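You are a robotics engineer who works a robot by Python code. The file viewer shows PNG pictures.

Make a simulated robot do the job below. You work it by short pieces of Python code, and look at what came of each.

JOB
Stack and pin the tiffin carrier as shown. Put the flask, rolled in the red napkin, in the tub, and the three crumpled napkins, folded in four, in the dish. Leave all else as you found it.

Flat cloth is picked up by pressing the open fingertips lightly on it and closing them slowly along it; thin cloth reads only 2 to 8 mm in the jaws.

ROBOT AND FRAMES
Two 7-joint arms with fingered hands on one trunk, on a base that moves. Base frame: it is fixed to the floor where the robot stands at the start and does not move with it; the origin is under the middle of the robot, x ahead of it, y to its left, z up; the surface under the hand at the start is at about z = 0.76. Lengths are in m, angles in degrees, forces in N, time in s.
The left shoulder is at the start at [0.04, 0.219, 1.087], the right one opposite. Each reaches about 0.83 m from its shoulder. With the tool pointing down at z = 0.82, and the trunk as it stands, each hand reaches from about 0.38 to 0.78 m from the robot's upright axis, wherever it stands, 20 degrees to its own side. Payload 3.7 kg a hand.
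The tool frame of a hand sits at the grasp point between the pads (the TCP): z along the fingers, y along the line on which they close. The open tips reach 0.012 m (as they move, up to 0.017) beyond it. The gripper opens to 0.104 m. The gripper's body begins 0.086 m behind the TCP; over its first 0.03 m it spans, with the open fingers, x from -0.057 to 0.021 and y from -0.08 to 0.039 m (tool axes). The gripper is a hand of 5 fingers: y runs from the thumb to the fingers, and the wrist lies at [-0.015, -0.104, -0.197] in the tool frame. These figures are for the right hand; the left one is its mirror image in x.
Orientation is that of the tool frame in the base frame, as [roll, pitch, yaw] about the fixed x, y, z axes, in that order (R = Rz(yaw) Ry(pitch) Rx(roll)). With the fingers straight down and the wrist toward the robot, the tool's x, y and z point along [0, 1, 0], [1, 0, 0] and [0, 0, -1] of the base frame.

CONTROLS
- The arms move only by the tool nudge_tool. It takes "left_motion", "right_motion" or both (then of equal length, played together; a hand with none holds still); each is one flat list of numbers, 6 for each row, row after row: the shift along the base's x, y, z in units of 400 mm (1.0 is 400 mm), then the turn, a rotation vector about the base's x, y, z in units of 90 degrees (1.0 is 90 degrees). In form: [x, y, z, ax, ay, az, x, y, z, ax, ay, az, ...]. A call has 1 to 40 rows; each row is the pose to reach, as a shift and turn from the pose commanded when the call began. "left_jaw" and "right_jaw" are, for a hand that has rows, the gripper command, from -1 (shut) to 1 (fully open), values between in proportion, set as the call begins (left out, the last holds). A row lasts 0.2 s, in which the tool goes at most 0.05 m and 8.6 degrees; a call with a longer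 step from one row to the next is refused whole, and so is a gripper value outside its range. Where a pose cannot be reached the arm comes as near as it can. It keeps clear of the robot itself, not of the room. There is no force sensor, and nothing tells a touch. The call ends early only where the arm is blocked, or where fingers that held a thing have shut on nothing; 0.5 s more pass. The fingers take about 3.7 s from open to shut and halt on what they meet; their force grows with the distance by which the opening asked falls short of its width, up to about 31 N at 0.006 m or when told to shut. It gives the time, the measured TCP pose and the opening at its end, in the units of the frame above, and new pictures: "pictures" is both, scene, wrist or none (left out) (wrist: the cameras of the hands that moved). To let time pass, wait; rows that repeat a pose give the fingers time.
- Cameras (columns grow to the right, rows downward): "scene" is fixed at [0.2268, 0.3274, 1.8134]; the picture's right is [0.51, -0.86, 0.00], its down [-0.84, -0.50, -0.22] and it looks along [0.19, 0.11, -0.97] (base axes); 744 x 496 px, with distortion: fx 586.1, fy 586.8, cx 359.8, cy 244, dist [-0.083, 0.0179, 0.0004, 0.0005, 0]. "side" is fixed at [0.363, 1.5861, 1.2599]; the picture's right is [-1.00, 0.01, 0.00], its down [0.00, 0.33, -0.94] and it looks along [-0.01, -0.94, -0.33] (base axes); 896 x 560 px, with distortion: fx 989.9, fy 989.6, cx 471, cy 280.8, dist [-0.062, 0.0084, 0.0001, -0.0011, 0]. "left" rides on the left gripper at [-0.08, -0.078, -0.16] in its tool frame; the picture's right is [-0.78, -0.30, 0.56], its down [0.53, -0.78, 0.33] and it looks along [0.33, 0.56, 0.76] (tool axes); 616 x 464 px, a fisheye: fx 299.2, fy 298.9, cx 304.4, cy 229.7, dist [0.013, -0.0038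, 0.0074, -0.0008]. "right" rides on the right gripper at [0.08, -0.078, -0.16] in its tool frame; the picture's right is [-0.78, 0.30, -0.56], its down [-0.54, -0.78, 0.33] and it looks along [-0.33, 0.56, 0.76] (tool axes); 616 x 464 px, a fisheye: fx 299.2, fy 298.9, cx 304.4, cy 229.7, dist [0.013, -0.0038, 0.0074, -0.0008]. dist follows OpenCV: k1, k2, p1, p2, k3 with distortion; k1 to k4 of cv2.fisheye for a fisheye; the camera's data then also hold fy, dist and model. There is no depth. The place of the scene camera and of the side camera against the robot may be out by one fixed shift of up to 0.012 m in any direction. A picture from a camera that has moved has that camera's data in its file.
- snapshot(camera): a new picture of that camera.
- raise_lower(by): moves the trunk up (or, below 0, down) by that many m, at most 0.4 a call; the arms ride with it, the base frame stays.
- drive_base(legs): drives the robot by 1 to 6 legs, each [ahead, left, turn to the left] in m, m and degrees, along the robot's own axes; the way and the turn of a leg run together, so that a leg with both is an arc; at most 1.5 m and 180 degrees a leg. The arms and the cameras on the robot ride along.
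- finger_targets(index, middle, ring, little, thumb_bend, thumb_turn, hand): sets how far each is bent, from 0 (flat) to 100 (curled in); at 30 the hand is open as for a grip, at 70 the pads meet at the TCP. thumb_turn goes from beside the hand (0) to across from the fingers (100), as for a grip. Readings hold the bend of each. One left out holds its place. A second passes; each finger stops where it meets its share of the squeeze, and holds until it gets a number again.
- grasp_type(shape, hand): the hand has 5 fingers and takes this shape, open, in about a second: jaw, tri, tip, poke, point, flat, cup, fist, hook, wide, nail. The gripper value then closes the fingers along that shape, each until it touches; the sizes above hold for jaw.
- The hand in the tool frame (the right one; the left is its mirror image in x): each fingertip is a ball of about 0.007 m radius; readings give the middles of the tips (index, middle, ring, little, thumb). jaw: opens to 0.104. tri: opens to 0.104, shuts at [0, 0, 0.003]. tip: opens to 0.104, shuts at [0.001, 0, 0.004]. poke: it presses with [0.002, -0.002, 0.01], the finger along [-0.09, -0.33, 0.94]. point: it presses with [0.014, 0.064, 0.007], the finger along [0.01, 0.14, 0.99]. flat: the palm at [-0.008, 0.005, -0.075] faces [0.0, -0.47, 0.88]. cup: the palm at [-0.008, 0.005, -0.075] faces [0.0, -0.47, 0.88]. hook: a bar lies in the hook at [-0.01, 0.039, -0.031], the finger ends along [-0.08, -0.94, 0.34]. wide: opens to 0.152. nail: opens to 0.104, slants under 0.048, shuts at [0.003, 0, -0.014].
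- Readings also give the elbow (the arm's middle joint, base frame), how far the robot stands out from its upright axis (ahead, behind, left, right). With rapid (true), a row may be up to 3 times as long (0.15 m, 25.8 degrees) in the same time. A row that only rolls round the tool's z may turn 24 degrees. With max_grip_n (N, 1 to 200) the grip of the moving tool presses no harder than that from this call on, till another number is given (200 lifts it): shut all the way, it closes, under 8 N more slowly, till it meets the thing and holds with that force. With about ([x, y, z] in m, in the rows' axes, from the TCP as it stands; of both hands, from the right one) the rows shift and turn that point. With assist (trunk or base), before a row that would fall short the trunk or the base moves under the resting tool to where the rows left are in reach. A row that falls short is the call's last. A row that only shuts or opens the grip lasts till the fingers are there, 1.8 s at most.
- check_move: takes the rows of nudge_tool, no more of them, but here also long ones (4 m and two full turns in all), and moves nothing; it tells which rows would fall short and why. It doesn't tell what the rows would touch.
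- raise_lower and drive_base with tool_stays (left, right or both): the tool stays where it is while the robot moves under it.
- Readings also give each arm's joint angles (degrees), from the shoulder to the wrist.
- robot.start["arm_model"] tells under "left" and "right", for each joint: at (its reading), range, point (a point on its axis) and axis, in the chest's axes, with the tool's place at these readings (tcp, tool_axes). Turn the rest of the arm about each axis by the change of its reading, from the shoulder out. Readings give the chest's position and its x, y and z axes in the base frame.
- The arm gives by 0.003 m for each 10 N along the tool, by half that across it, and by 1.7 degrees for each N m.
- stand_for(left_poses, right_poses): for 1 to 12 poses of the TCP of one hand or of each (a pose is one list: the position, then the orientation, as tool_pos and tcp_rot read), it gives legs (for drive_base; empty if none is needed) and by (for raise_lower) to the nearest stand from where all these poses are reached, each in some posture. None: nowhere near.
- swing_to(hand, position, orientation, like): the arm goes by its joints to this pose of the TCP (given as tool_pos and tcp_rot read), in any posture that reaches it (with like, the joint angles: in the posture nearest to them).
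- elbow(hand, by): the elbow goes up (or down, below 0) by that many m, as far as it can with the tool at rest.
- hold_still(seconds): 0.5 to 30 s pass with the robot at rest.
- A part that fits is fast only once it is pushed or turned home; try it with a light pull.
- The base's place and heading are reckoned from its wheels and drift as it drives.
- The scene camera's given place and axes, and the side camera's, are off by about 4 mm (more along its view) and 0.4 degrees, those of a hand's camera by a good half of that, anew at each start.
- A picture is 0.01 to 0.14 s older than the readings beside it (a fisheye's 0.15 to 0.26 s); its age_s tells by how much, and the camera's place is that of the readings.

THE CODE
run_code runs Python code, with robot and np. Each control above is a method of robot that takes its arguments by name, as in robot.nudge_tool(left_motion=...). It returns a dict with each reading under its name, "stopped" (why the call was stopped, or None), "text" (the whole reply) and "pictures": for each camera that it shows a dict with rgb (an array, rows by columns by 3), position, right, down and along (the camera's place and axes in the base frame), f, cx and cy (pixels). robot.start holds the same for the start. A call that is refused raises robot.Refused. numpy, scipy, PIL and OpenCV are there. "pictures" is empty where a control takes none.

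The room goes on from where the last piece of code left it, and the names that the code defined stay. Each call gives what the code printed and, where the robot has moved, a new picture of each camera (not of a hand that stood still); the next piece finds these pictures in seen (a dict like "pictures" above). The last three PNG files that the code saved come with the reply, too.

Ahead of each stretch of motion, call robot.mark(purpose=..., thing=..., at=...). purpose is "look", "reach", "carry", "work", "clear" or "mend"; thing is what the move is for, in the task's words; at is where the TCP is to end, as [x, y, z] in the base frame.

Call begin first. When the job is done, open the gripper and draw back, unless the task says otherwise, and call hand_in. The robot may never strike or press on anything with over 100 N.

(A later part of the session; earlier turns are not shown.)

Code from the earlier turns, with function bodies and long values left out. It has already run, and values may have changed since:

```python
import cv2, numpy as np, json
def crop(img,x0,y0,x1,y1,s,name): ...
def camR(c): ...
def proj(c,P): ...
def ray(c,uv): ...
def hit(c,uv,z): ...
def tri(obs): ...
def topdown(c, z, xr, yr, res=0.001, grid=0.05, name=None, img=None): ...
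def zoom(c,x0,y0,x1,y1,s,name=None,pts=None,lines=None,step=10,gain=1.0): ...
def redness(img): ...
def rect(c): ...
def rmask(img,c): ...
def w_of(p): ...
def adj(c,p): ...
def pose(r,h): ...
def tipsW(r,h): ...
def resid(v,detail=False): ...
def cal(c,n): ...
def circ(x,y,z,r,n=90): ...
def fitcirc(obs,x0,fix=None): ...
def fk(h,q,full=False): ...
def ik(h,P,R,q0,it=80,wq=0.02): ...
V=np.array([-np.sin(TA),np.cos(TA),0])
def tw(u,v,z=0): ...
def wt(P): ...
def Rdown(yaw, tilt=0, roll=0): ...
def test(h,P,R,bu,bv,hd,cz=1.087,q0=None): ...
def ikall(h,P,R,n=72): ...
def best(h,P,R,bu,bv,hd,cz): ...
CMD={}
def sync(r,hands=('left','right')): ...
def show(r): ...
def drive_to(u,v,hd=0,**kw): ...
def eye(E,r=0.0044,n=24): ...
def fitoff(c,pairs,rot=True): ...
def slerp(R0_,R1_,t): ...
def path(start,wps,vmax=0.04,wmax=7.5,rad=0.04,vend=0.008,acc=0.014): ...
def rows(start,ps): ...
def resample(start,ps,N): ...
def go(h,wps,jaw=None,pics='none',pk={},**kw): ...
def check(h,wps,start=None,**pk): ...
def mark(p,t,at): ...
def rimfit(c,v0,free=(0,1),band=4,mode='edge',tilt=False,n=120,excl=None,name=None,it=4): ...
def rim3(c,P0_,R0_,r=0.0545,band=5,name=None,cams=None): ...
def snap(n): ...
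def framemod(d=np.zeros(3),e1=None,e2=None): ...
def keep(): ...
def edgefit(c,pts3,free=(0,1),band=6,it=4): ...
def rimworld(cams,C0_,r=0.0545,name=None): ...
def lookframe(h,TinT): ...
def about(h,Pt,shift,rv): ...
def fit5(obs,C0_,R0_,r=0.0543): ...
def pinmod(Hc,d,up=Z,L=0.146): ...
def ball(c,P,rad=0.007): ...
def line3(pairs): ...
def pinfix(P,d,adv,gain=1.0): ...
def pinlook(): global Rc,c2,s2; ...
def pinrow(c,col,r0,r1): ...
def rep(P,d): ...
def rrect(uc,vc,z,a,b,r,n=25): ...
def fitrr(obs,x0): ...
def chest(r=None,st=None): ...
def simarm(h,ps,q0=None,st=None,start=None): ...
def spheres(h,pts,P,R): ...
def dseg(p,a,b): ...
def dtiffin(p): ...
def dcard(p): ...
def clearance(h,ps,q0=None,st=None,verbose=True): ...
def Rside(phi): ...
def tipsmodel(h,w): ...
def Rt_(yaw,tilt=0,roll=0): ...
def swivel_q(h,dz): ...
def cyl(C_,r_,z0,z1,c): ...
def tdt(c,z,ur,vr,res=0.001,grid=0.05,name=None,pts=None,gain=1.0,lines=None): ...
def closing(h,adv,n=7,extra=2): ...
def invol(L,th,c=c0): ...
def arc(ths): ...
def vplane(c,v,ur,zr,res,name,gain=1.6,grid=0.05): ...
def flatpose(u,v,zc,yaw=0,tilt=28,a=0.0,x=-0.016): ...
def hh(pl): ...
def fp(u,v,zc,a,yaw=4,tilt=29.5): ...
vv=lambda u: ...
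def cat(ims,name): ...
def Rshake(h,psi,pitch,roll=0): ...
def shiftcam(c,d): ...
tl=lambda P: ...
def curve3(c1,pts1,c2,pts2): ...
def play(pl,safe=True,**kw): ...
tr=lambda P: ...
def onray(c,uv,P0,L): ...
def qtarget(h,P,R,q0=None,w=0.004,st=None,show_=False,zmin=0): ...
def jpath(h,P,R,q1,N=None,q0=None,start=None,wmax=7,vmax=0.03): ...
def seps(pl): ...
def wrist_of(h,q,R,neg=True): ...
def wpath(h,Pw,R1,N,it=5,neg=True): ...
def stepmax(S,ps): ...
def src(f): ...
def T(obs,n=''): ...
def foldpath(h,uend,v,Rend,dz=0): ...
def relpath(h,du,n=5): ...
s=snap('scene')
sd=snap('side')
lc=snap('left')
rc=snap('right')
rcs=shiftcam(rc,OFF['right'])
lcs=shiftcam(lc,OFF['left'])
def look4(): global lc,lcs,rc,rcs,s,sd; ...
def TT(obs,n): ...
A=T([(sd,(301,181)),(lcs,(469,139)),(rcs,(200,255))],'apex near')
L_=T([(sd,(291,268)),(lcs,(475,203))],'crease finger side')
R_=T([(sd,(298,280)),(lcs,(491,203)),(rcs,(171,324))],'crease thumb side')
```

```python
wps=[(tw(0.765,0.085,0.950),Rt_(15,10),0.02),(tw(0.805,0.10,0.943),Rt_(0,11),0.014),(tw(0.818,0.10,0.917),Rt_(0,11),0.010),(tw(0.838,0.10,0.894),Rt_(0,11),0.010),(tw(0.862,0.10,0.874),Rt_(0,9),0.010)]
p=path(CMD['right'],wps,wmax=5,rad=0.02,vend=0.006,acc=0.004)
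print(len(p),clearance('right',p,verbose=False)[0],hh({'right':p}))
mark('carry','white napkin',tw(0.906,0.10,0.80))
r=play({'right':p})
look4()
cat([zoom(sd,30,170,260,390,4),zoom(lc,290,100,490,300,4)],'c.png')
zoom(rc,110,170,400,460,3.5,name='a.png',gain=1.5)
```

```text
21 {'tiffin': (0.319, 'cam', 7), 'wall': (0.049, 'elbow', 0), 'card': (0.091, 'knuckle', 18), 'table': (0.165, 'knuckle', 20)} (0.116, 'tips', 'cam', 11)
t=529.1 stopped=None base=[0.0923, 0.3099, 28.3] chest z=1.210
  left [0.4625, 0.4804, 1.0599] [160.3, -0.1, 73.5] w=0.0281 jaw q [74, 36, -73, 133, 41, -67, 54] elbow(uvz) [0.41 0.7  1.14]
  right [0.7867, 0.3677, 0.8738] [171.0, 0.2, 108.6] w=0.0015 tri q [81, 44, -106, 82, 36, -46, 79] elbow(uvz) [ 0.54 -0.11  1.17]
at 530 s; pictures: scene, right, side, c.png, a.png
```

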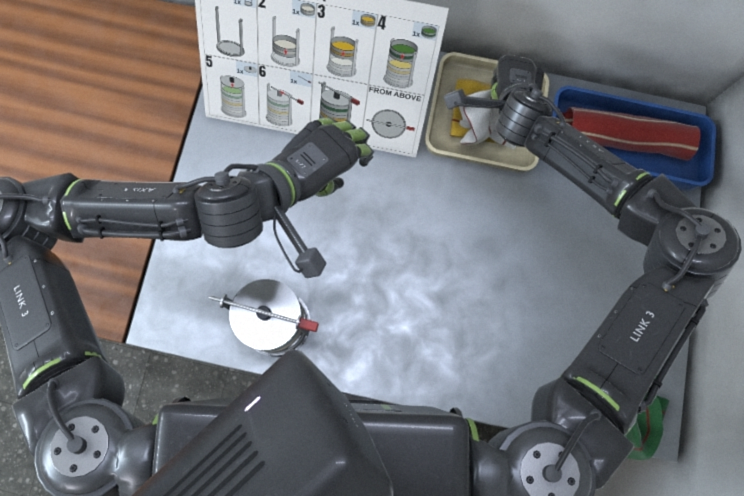

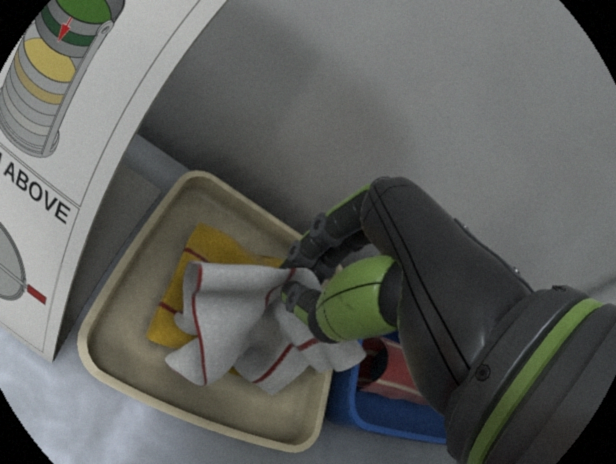

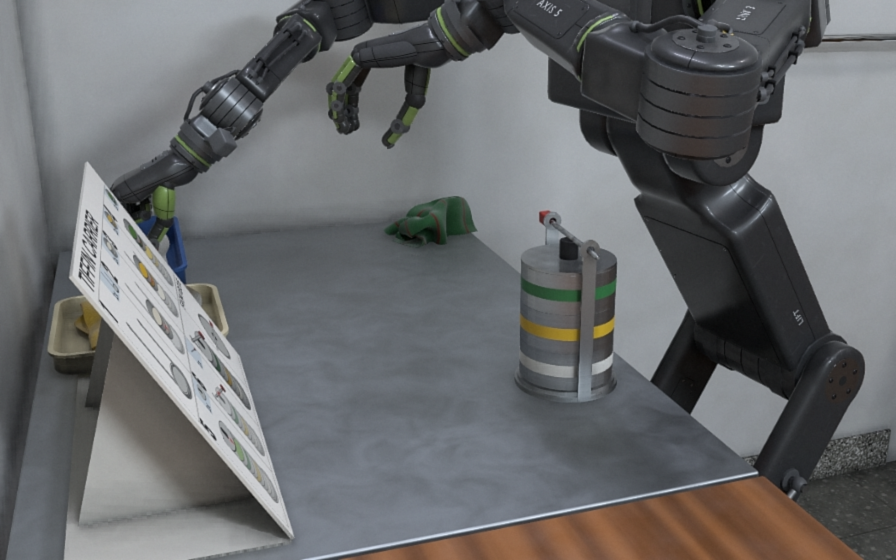

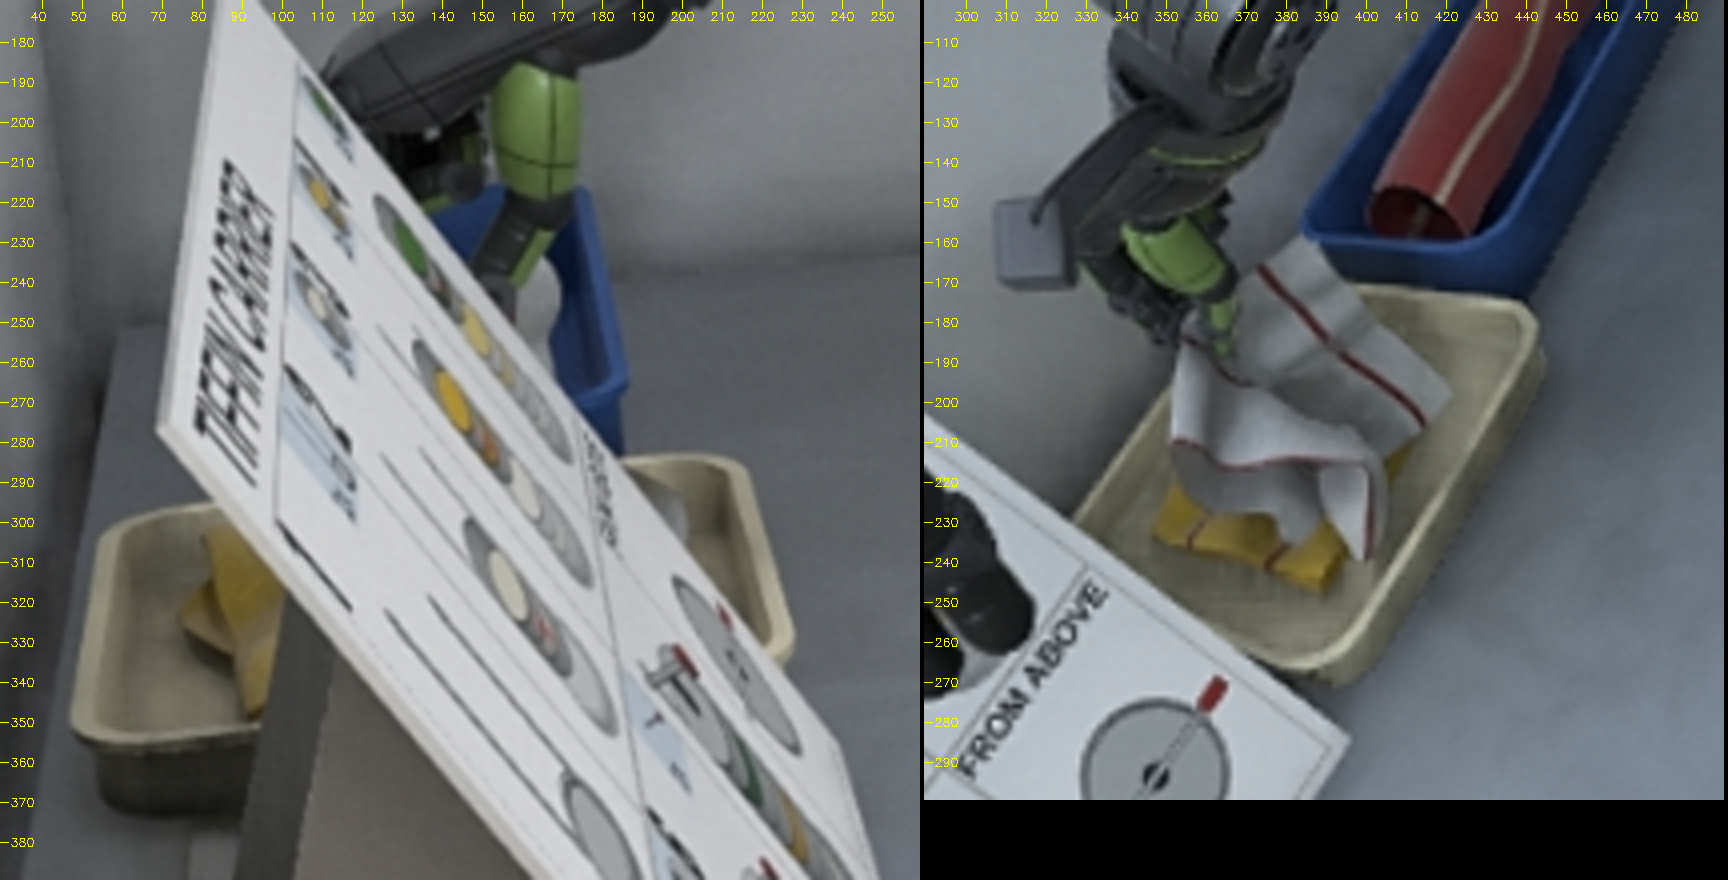

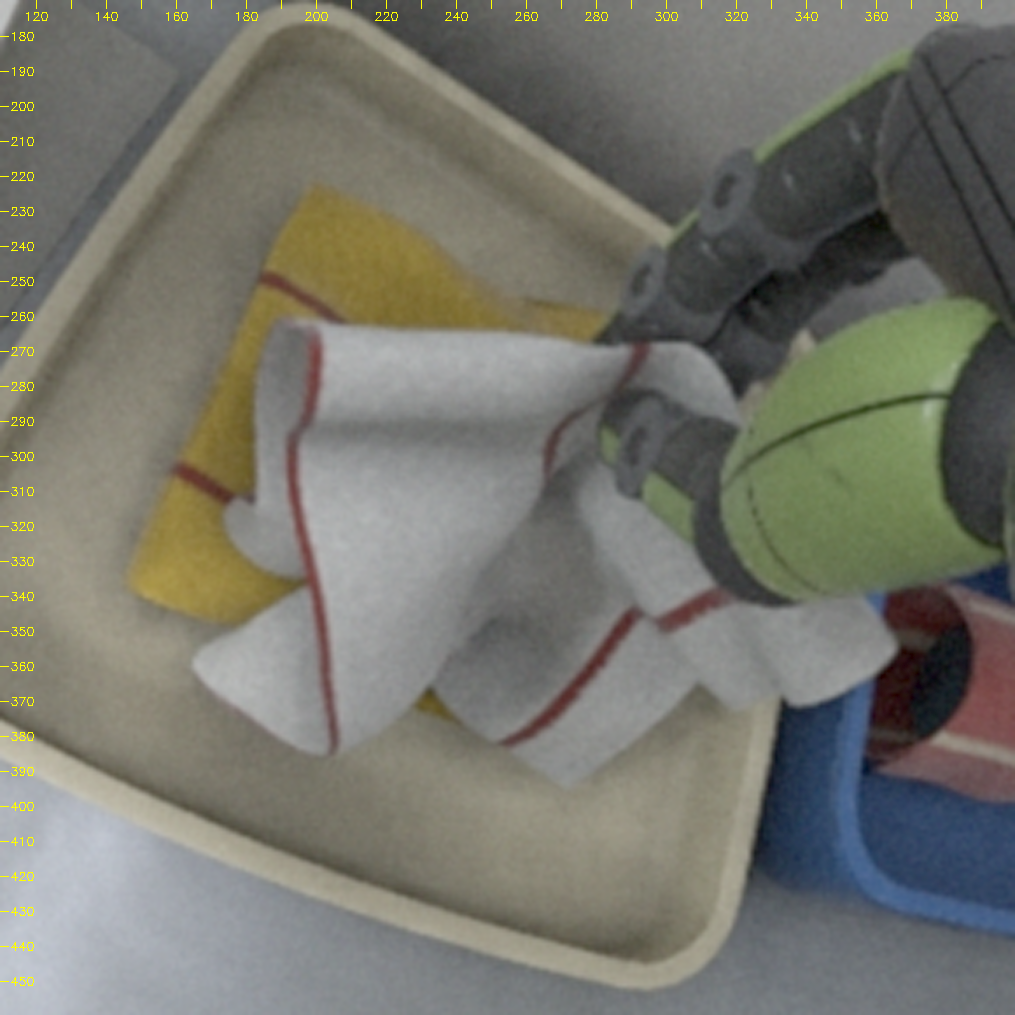

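```python
zoom(lc,335,150,435,260,9,name='a.png',gain=1.3)
zoom(s,435,70,535,170,9,name='b.png',gain=1.2)
T([(lcs,(352,210)),(rcs,(199,265))],'apex near')
T([(lcs,(401,216)),(rcs,(205,384))],'kink')
T([(lcs,(399,239)),(rcs,(165,360))],'corner long')
T([(lcs,(421,197)),(rcs,(272,394))],'free corner')
T([(lcs,(414,206)),(rcs,(253,382))],'s1 end')
T([(lcs,(384,159)),(rcs,(366,355))],'apex far')
T([(lcs,(381,235)),(rcs,(174,316))],'short corner')
```

```text
apex near [0.8293 0.1608 0.8806] [[-1.0, 0.6], [2.0, 3.5]]
kink [0.7863 0.1141 0.8148] [[-0.6, 0.8], [2.0, 1.6]]
corner long [0.7962 0.1398 0.7754] [[-0.5, 0.5], [1.1, 1.2]]
free corner [0.808  0.0362 0.7703] [[-0.3, 0.9], [1.9, 0.8]]
s1 end [0.8122 0.0593 0.7701] [[-0.2, 0.5], [1.0, 0.5]]
apex far [0.8271 0.0453 0.8877] [[-0.0, -0.0], [-0.1, -0.0]]
short corner [0.8283 0.1493 0.7892] [[-0.7, 0.5], [1.3, 1.7]]
at 530 s; pictures: a.png, b.png
```

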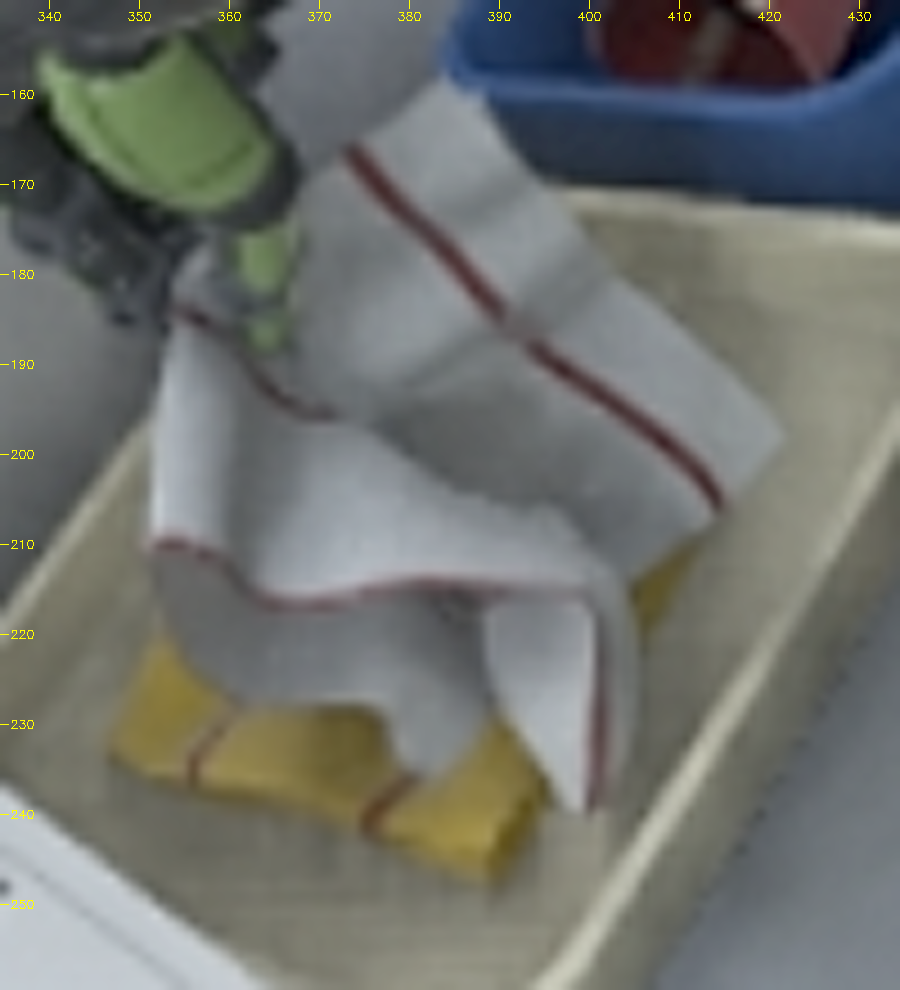

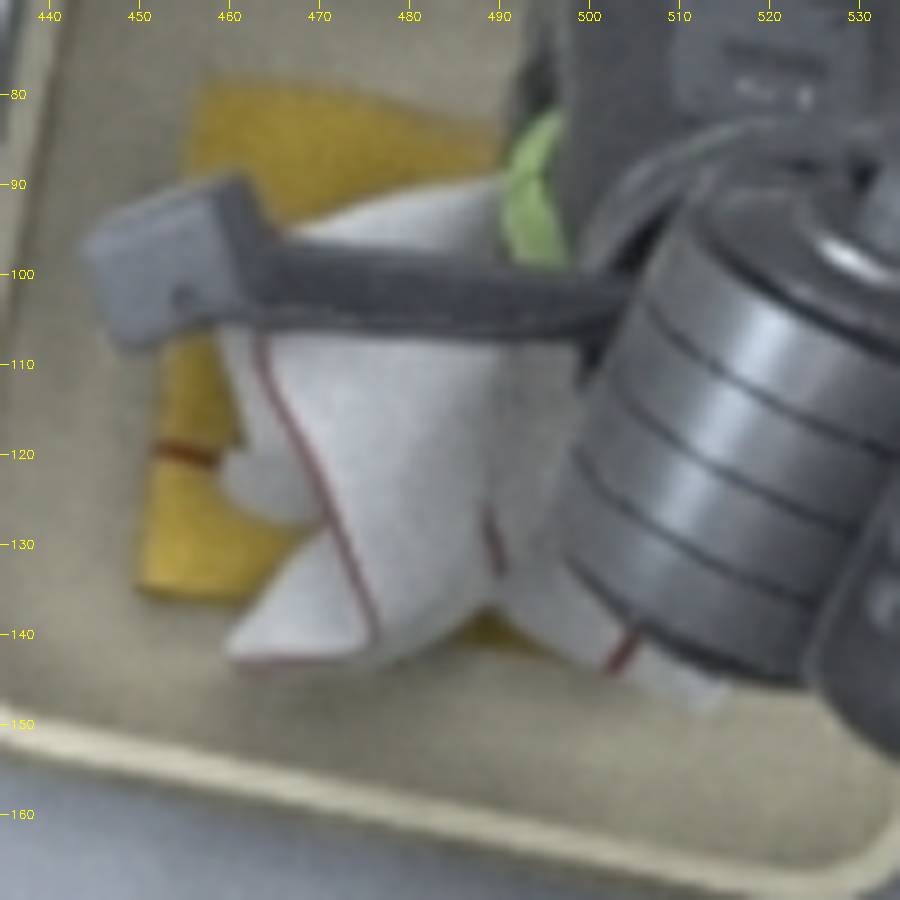

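```python
p=path(CMD['right'],[(tw(0.866,0.10,0.935),Rt_(0,18)),(tw(0.905,0.10,0.945),Rt_(0,42))],vmax=0.016,wmax=4,rad=0.025,vend=0.005,acc=0.005)
p2=path(p[-1],[(tw(0.895,0.10,0.90),Rt_(0,44)),(tw(0.85,0.10,0.85),Rt_(0,40)),(tw(0.825,0.10,0.805),Rt_(0,30))])
print(len(p),clearance('right',p+p2,verbose=False)[0],hh({'right':p+p2}))
print(robot.check_move(right_motion=rows(CMD['right'],p+p2))['text'][:300])
mark('mend','white napkin',tw(0.905,0.10,0.945))
r=play({'right':p})
look4()
cat([zoom(sd,30,140,260,390,4),zoom(lc,280,80,480,280,4)],'c.png')
zoom(rc,110,170,400,460,3.5,name='a.png',gain=1.5)
```

```text
11 {'tiffin': (0.273, 'cam', 16), 'wall': (0.152, 'elbow', 6), 'card': (0.091, 'knuckle', 0), 'table': (0.089, 'palm', 16)} (0.139, 'tips', 'cam', 7)
every row is in reach
right fingertips at the last pose, as now bent (base frame): [[0.758, 0.366, 0.806], [0.76, 0.349, 0.805], [0.725, 0.32, 0.861], [0.726, 0.308, 0.864], [0.748, 0.355, 0.802]]
t=532.2 stopped=None base=[0.0923, 0.3099, 28.3] chest z=1.209
  left [0.4626, 0.4804, 1.0598] [160.3, -0.1, 73.5] w=0.0281 jaw q [74, 36, -73, 133, 41, -67, 54] elbow(uvz) [0.41 0.7  1.14]
  right [0.8272, 0.3813, 0.9446] [138.1, -0.1, 108.3] w=0.0015 tri q [72, 47, -98, 88, -15, -53, 109] elbow(uvz) [ 0.52 -0.12  1.14]
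at 533 s; pictures: scene, right, side, c.png, a.png
```

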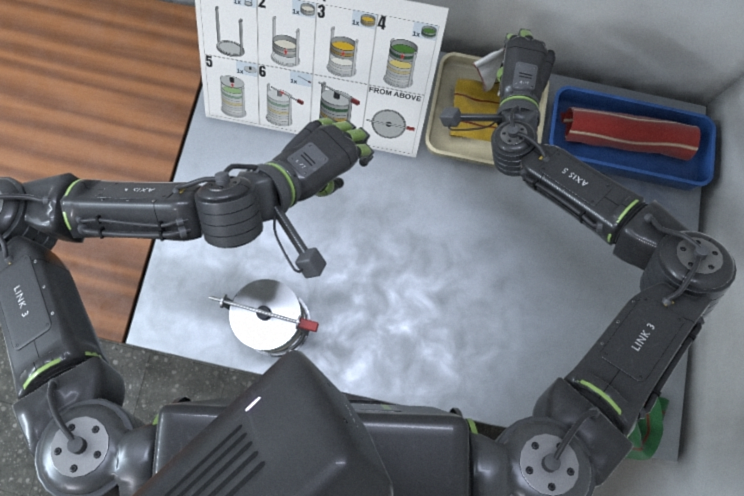

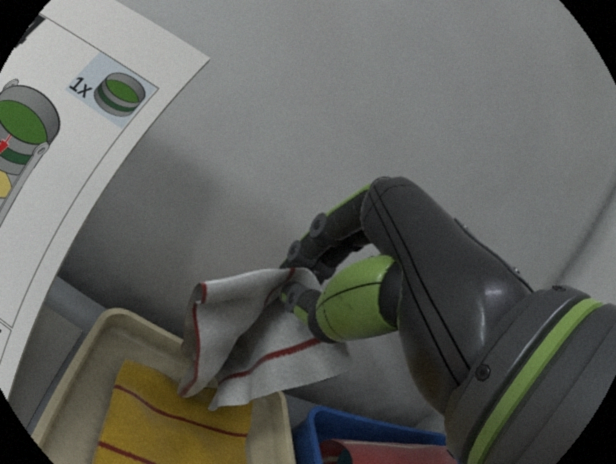

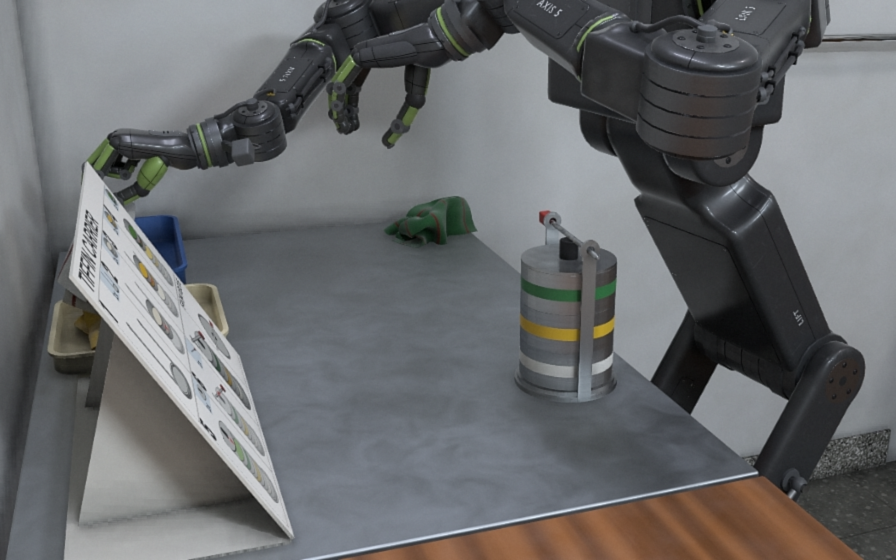

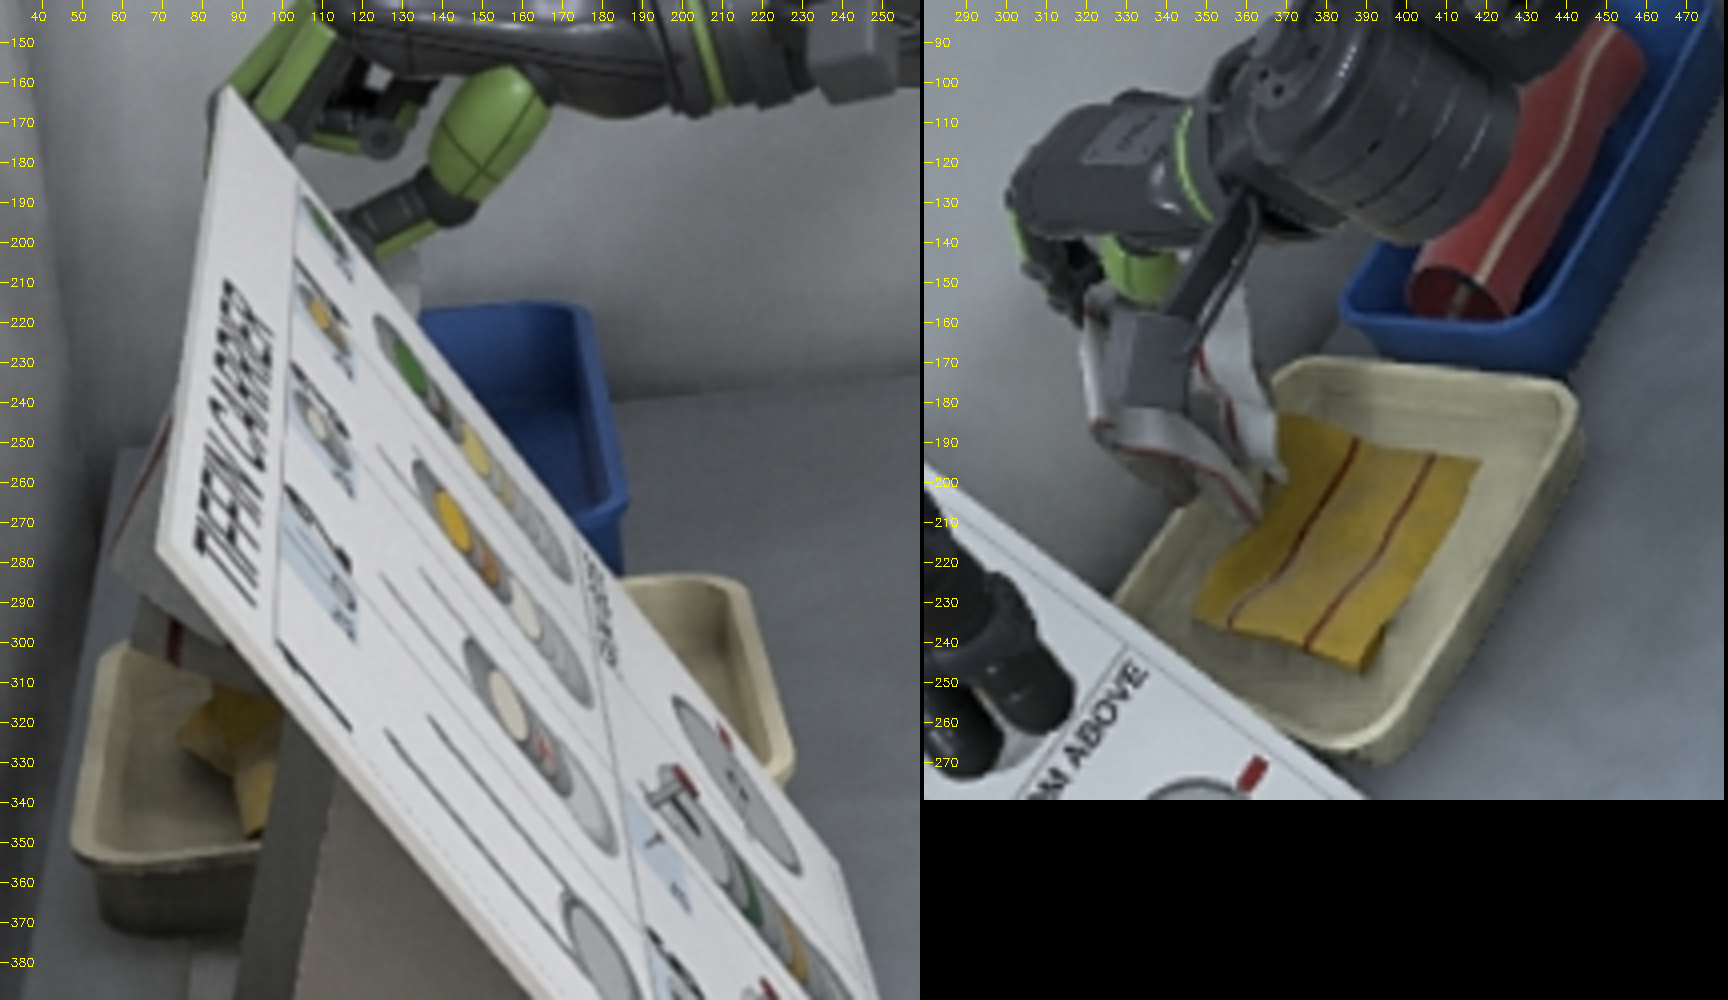

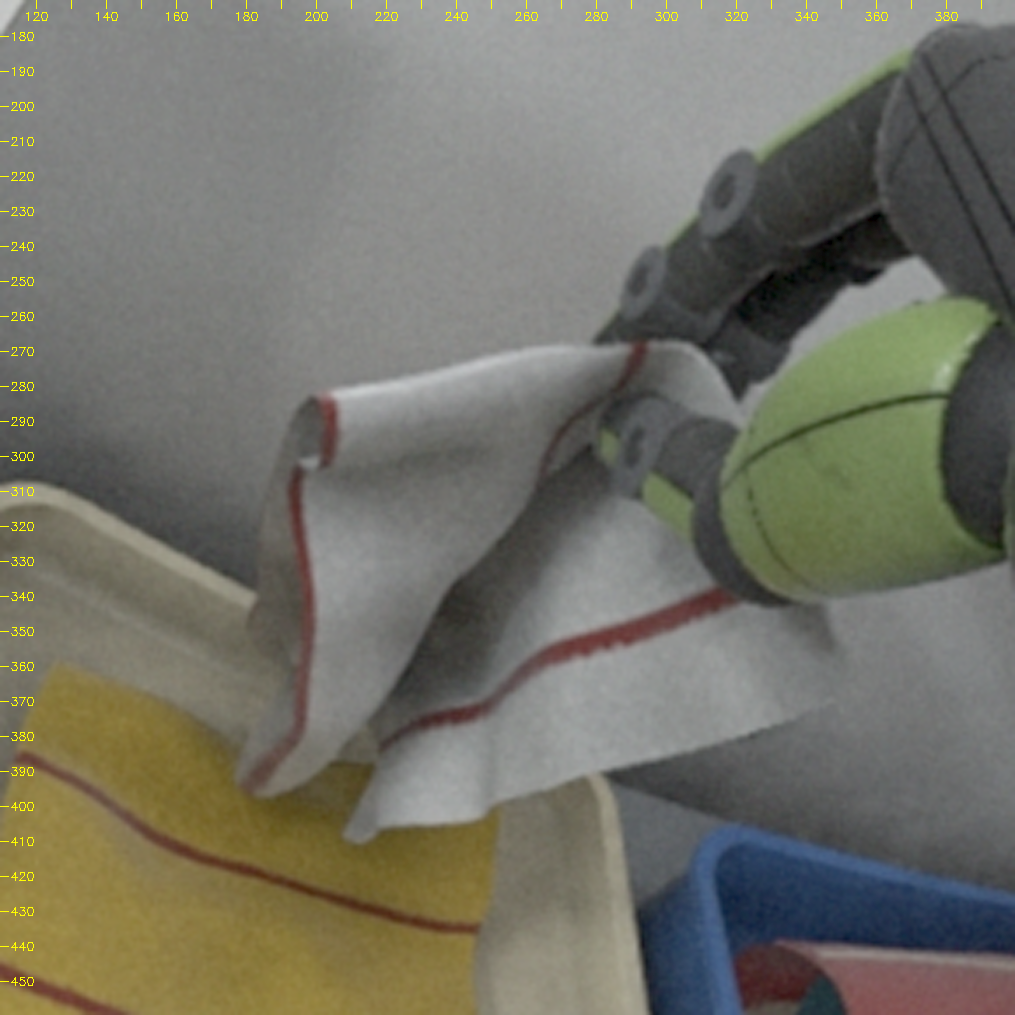

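```python
T([(lcs,(322,186)),(rcs,(202,283))],'apex near')
T([(lcs,(363,210)),(rcs,(180,395))],'corner long')
T([(lcs,(370,198)),(rcs,(211,410))],'free corner')
T([(lcs,(346,205)),(rcs,(181,350))],'short corner')
T([(lcs,(359,152)),(rcs,(350,365)),(sd,(134,205))],'apex far')
for p in [(59,275),(73,305),(62,299)]:
    print(p,np.round(wt(onray(sd,p,0.1)) if False else wt(sd['position']+ray(sd,p)*((0.1-wt(sd['position'])[1])/(ray(sd,p)@V))),3))
zoom(s,455,20,555,120,9,name='b.png',gain=1.2)
```

```text
apex near [0.8539 0.1599 0.9401] [[0.2, 0.1], [0.4, -1.0]]
corner long [0.8909 0.1166 0.8091] [[-0.7, 0.5], [1.5, 1.6]]
free corner [0.8813 0.092  0.8191] [[-0.6, 0.7], [2.0, 1.3]]
short corner [0.903  0.1336 0.8443] [[-1.5, 0.3], [1.4, 3.8]]
apex far [0.8562 0.0607 0.9283] [[-2.1, -3.1], [-7.1, 5.8], [0.9, 0.6]]
(59, 275) [0.958 0.1   0.857]
(73, 305) [0.946 0.1   0.814]
(62, 299) [0.958 0.1   0.824]
at 533 s; pictures: b.png
```

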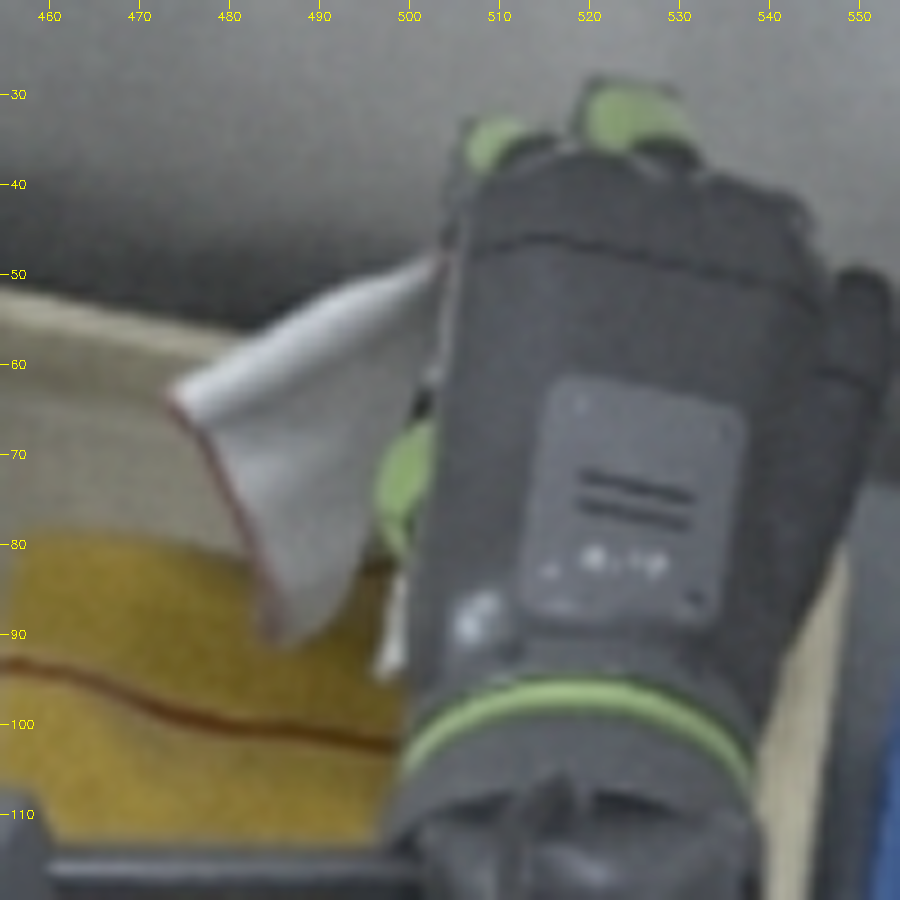

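```python
def chk(h,p):
    N=min(40,len(p)); c=robot.check_move(**{h+'_motion':rows(CMD[h],resample(CMD[h],p,N))}); return c['text'].split('\n')[0][:260]
for tl in (0,-6,-12,-18):
    pa=path(CMD['right'],[(tw(0.80,0.10,0.955),Rt_(0,8)),(tw(0.735,0.10,0.945),Rt_(0,tl)),(tw(0.738,0.10,0.908),Rt_(0,tl))],vmax=0.022,wmax=5,rad=0.025,vend=0.006,acc=0.006)
    pb=path(pa[-1],[(tw(0.80,0.10,0.885),Rt_(0,tl)),(tw(0.86,0.10,0.862),Rt_(0,tl)),(tw(0.90,0.10,0.835),Rt_(0,tl)),(tw(0.918,0.10,0.803),Rt_(0,tl))],vmax=0.014,rad=0.025,vend=0.004,acc=0.004)
    print(tl,len(pa),len(pb),chk('right',pa+pb))
    print('  ',clearance('right',pa+pb,verbose=False)[0],hh({'right':pa+pb}))
```

```text
0 13 17 every row is in reach
   {'tiffin': (0.299, 'cam', 12), 'wall': (0.116, 'elbow', 10), 'card': (0.026, 'cam', 29), 'table': (0.092, 'knuckle', 29)} (0.094, 'tips', 'cam', 12)
-6 13 17 every row is in reach
   {'tiffin': (0.298, 'upper', 29), 'wall': (0.122, 'elbow', 9), 'card': (0.019, 'cam', 29), 'table': (0.09, 'knuckle', 29)} (0.104, 'tips', 'cam', 12)
-12 14 17 right hand would fall short: row 30, 31 (row 30: joint 4 at its end (1 is at the shoulder); short by 0.007 m and 0.0 degrees; the last pose is in reach with the trunk moved by -0.05 m; with assist the robot looks for a place from which the rows are in reach)
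   {'tiffin': (0.272, 'upper', 29), 'wall': (0.128, 'elbow', 7), 'card': (0.014, 'cam', 30), 'table': (0.086, 'knuckle', 30)} (0.116, 'tips', 'cam', 13)
-18 15 17 right hand would fall short: row 29, 30, 31, 32 (row 29: the arm is stretched; short by 0.012 m and 0.0 degrees; no clear posture reaches the last pose from here; it does with the base 0.1 m ahead and 0.0 to the left; it does with the tool turned by [9.0, -28.
   {'tiffin': (0.265, 'upper', 31), 'wall': (0.129, 'elbow', 6), 'card': (0.013, 'cam', 29), 'table': (0.082, 'knuckle', 31)} (0.12, 'tips', 'cam', 4)
at 533 s; pictures: scene, side
```

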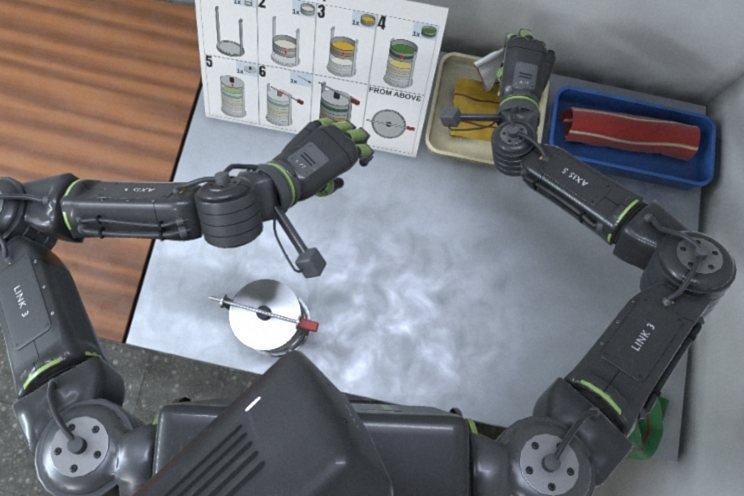

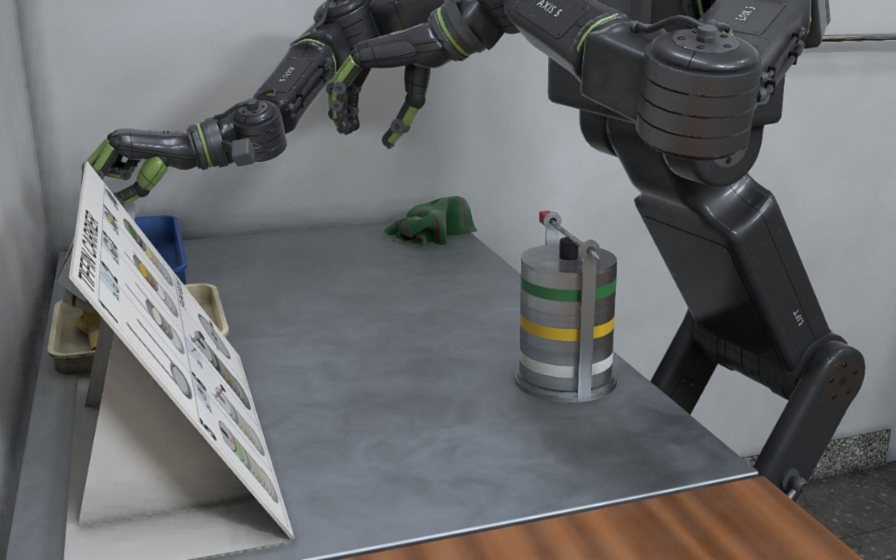

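```python
pa=path(CMD['right'],[(tw(0.81,0.10,0.957),Rt_(0,8)),(tw(0.745,0.10,0.95),Rt_(0,-15)),(tw(0.752,0.10,0.912),Rt_(0,-15),0.012),(tw(0.81,0.10,0.888),Rt_(0,-15),0.012)],vmax=0.022,wmax=5,rad=0.02,vend=0.006,acc=0.006)
print(len(pa),hh({'right':pa}))
mark('mend','white napkin',tw(0.81,0.10,0.888))
r=play({'right':pa})
look4()
cat([zoom(sd,100,170,300,370,4),zoom(lc,330,100,500,270,5)],'c.png')
zoom(rc,110,170,400,460,3.5,name='a.png',gain=1.5)
```

```text
21 (0.125, 'tips', 'cam', 4)
t=537.3 stopped=None base=[0.0923, 0.3099, 28.3] chest z=1.210
  left [0.4624, 0.4803, 1.0599] [160.3, -0.1, 73.5] w=0.0281 jaw q [74, 36, -74, 134, 41, -67, 54] elbow(uvz) [0.41 0.7  1.14]
  right [0.7372, 0.3503, 0.888] [-164.9, 0.3, 108.4] w=0.0015 tri q [86, 42, -103, 77, 72, -60, 52] elbow(uvz) [ 0.54 -0.1   1.19]
at 538 s; pictures: scene, right, side, c.png, a.png
```

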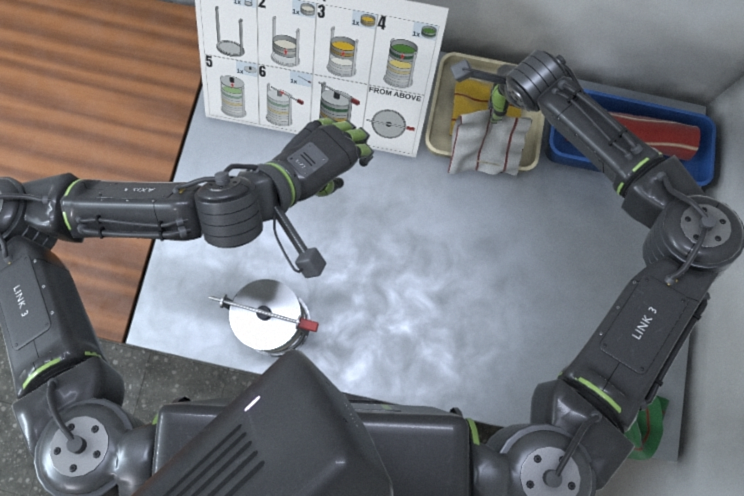

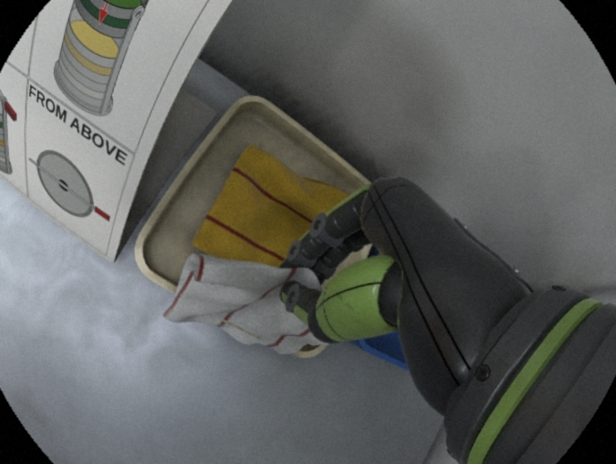

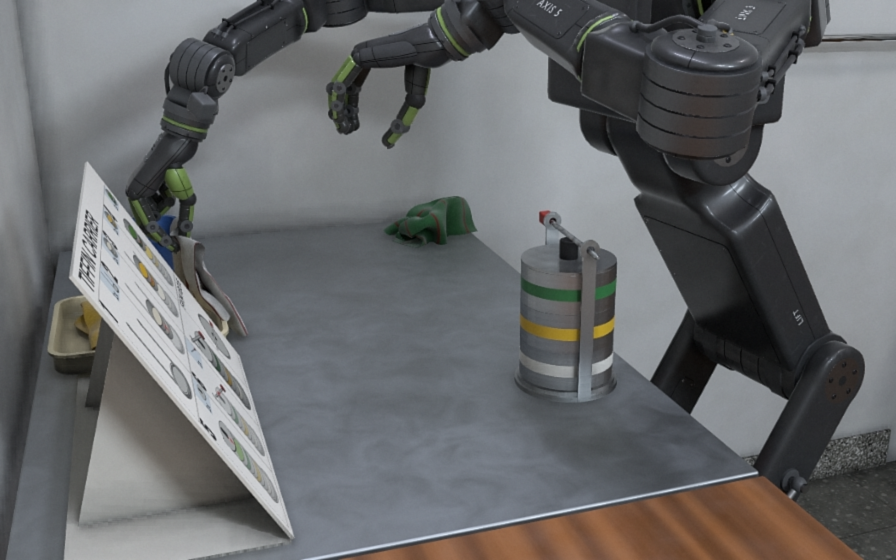

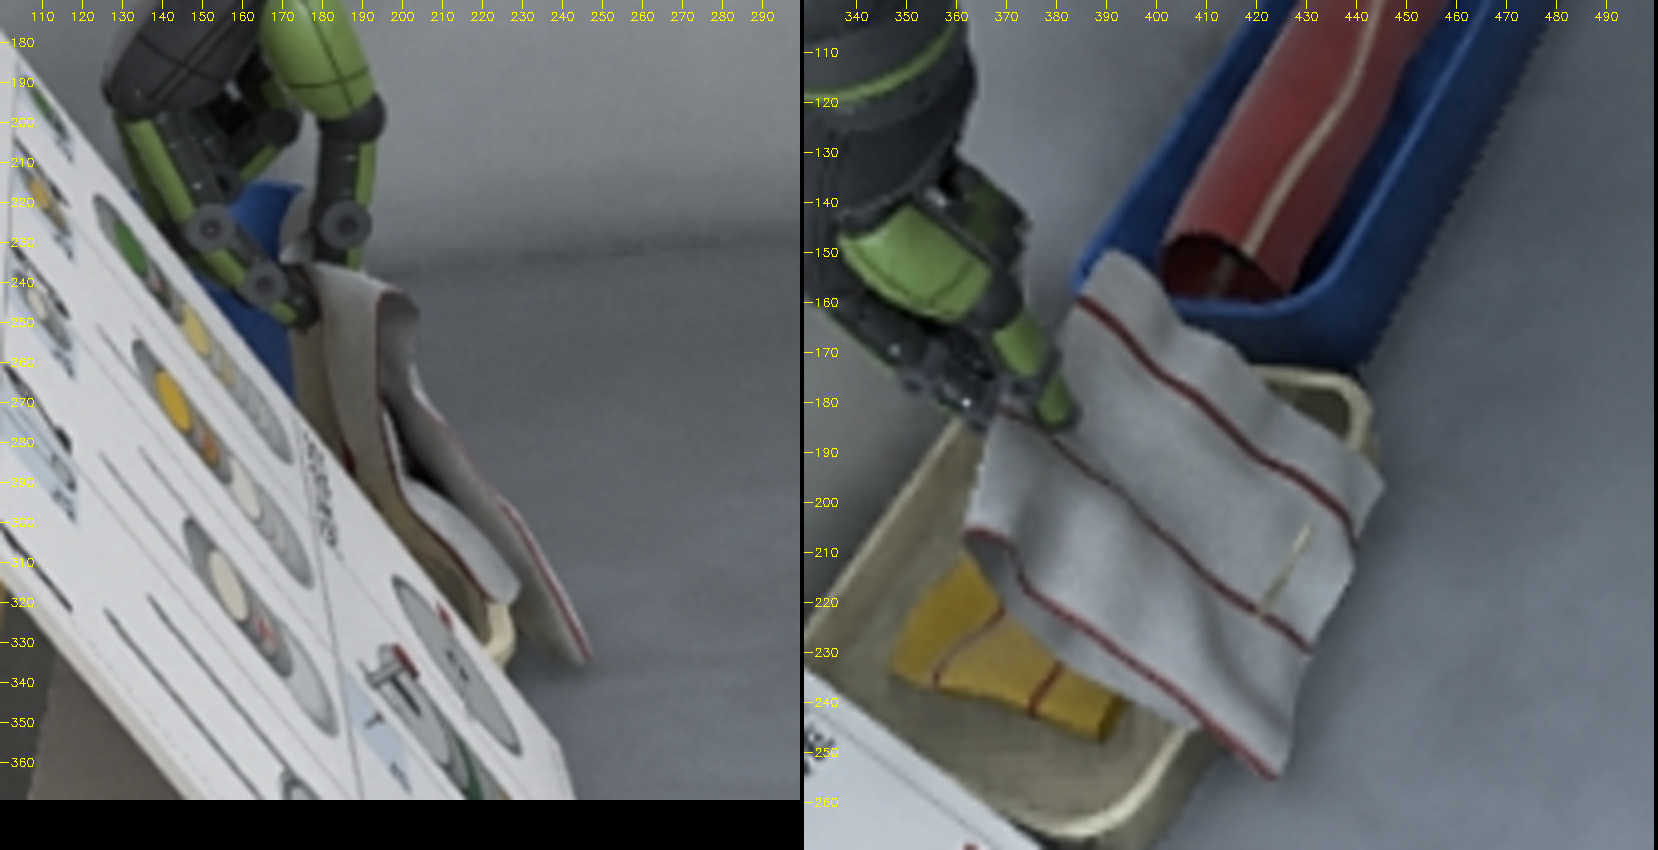

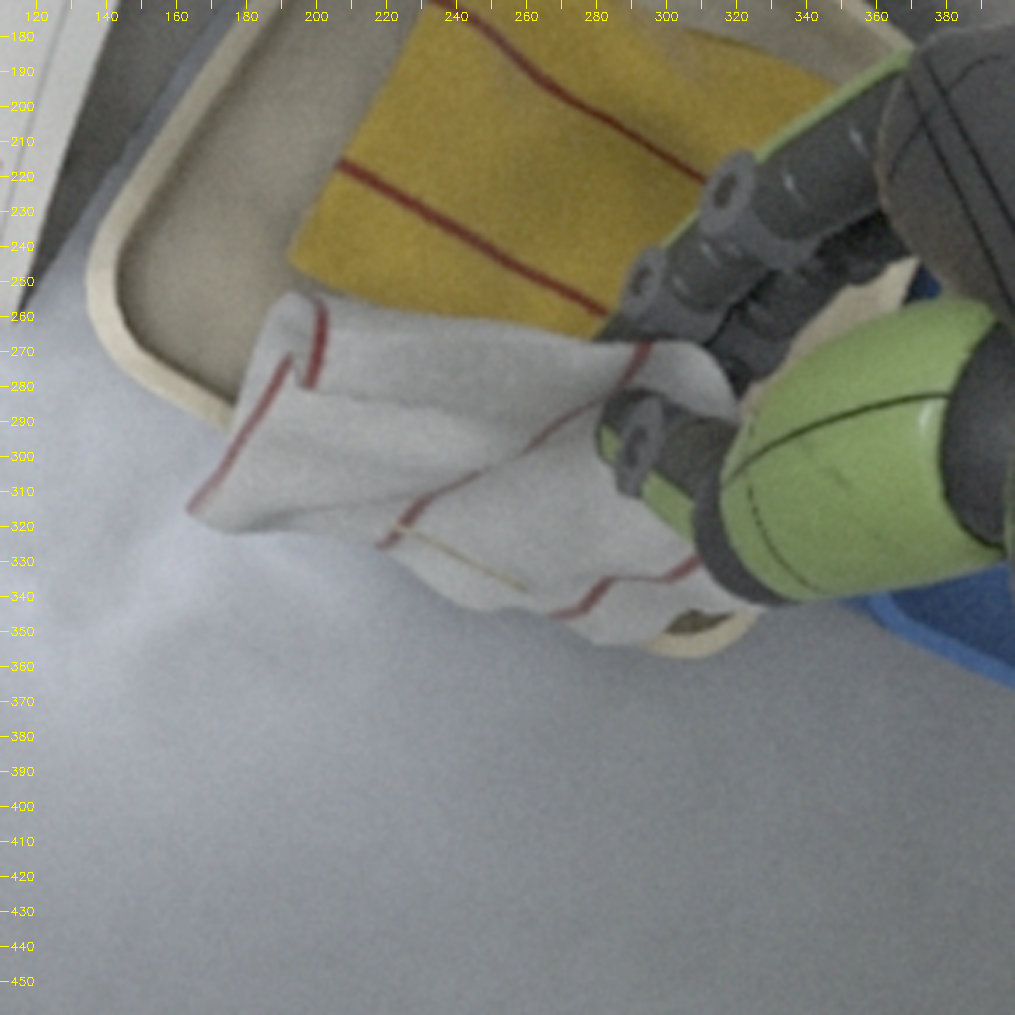

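```python
s_prev=s
mark('carry','white napkin',tw(0.918,0.10,0.803))
r=go('right',[(tw(0.84,0.10,0.887),Rt_(0,-15)),(tw(0.868,0.10,0.875),Rt_(0,-13))],pk=dict(vmax=0.009,vend=0.005,acc=0.004,rad=0.02))
look4()
cat([zoom(sd,100,170,300,370,4),zoom(lc,330,100,500,270,5)],'c.png')
zoom(rc,110,170,400,460,3.5,name='a.png',gain=1.5)
cat([zoom(s_prev,415,40,565,190,6),zoom(s,415,40,565,190,6)],'b.png')
```

```text
t=540.1 stopped=None base=[0.0923, 0.3099, 28.3] chest z=1.210
  left [0.4624, 0.4805, 1.0597] [160.3, -0.1, 73.5] w=0.0281 jaw q [74, 36, -74, 134, 41, -67, 54] elbow(uvz) [0.41 0.7  1.14]
  right [0.7925, 0.3683, 0.8754] [-166.9, 0.1, 108.5] w=0.0015 tri q [82, 34, -100, 57, 76, -56, 41] elbow(uvz) [ 0.56 -0.06  1.17]
at 540 s; pictures: scene, right, side, c.png, a.png, b.png
```

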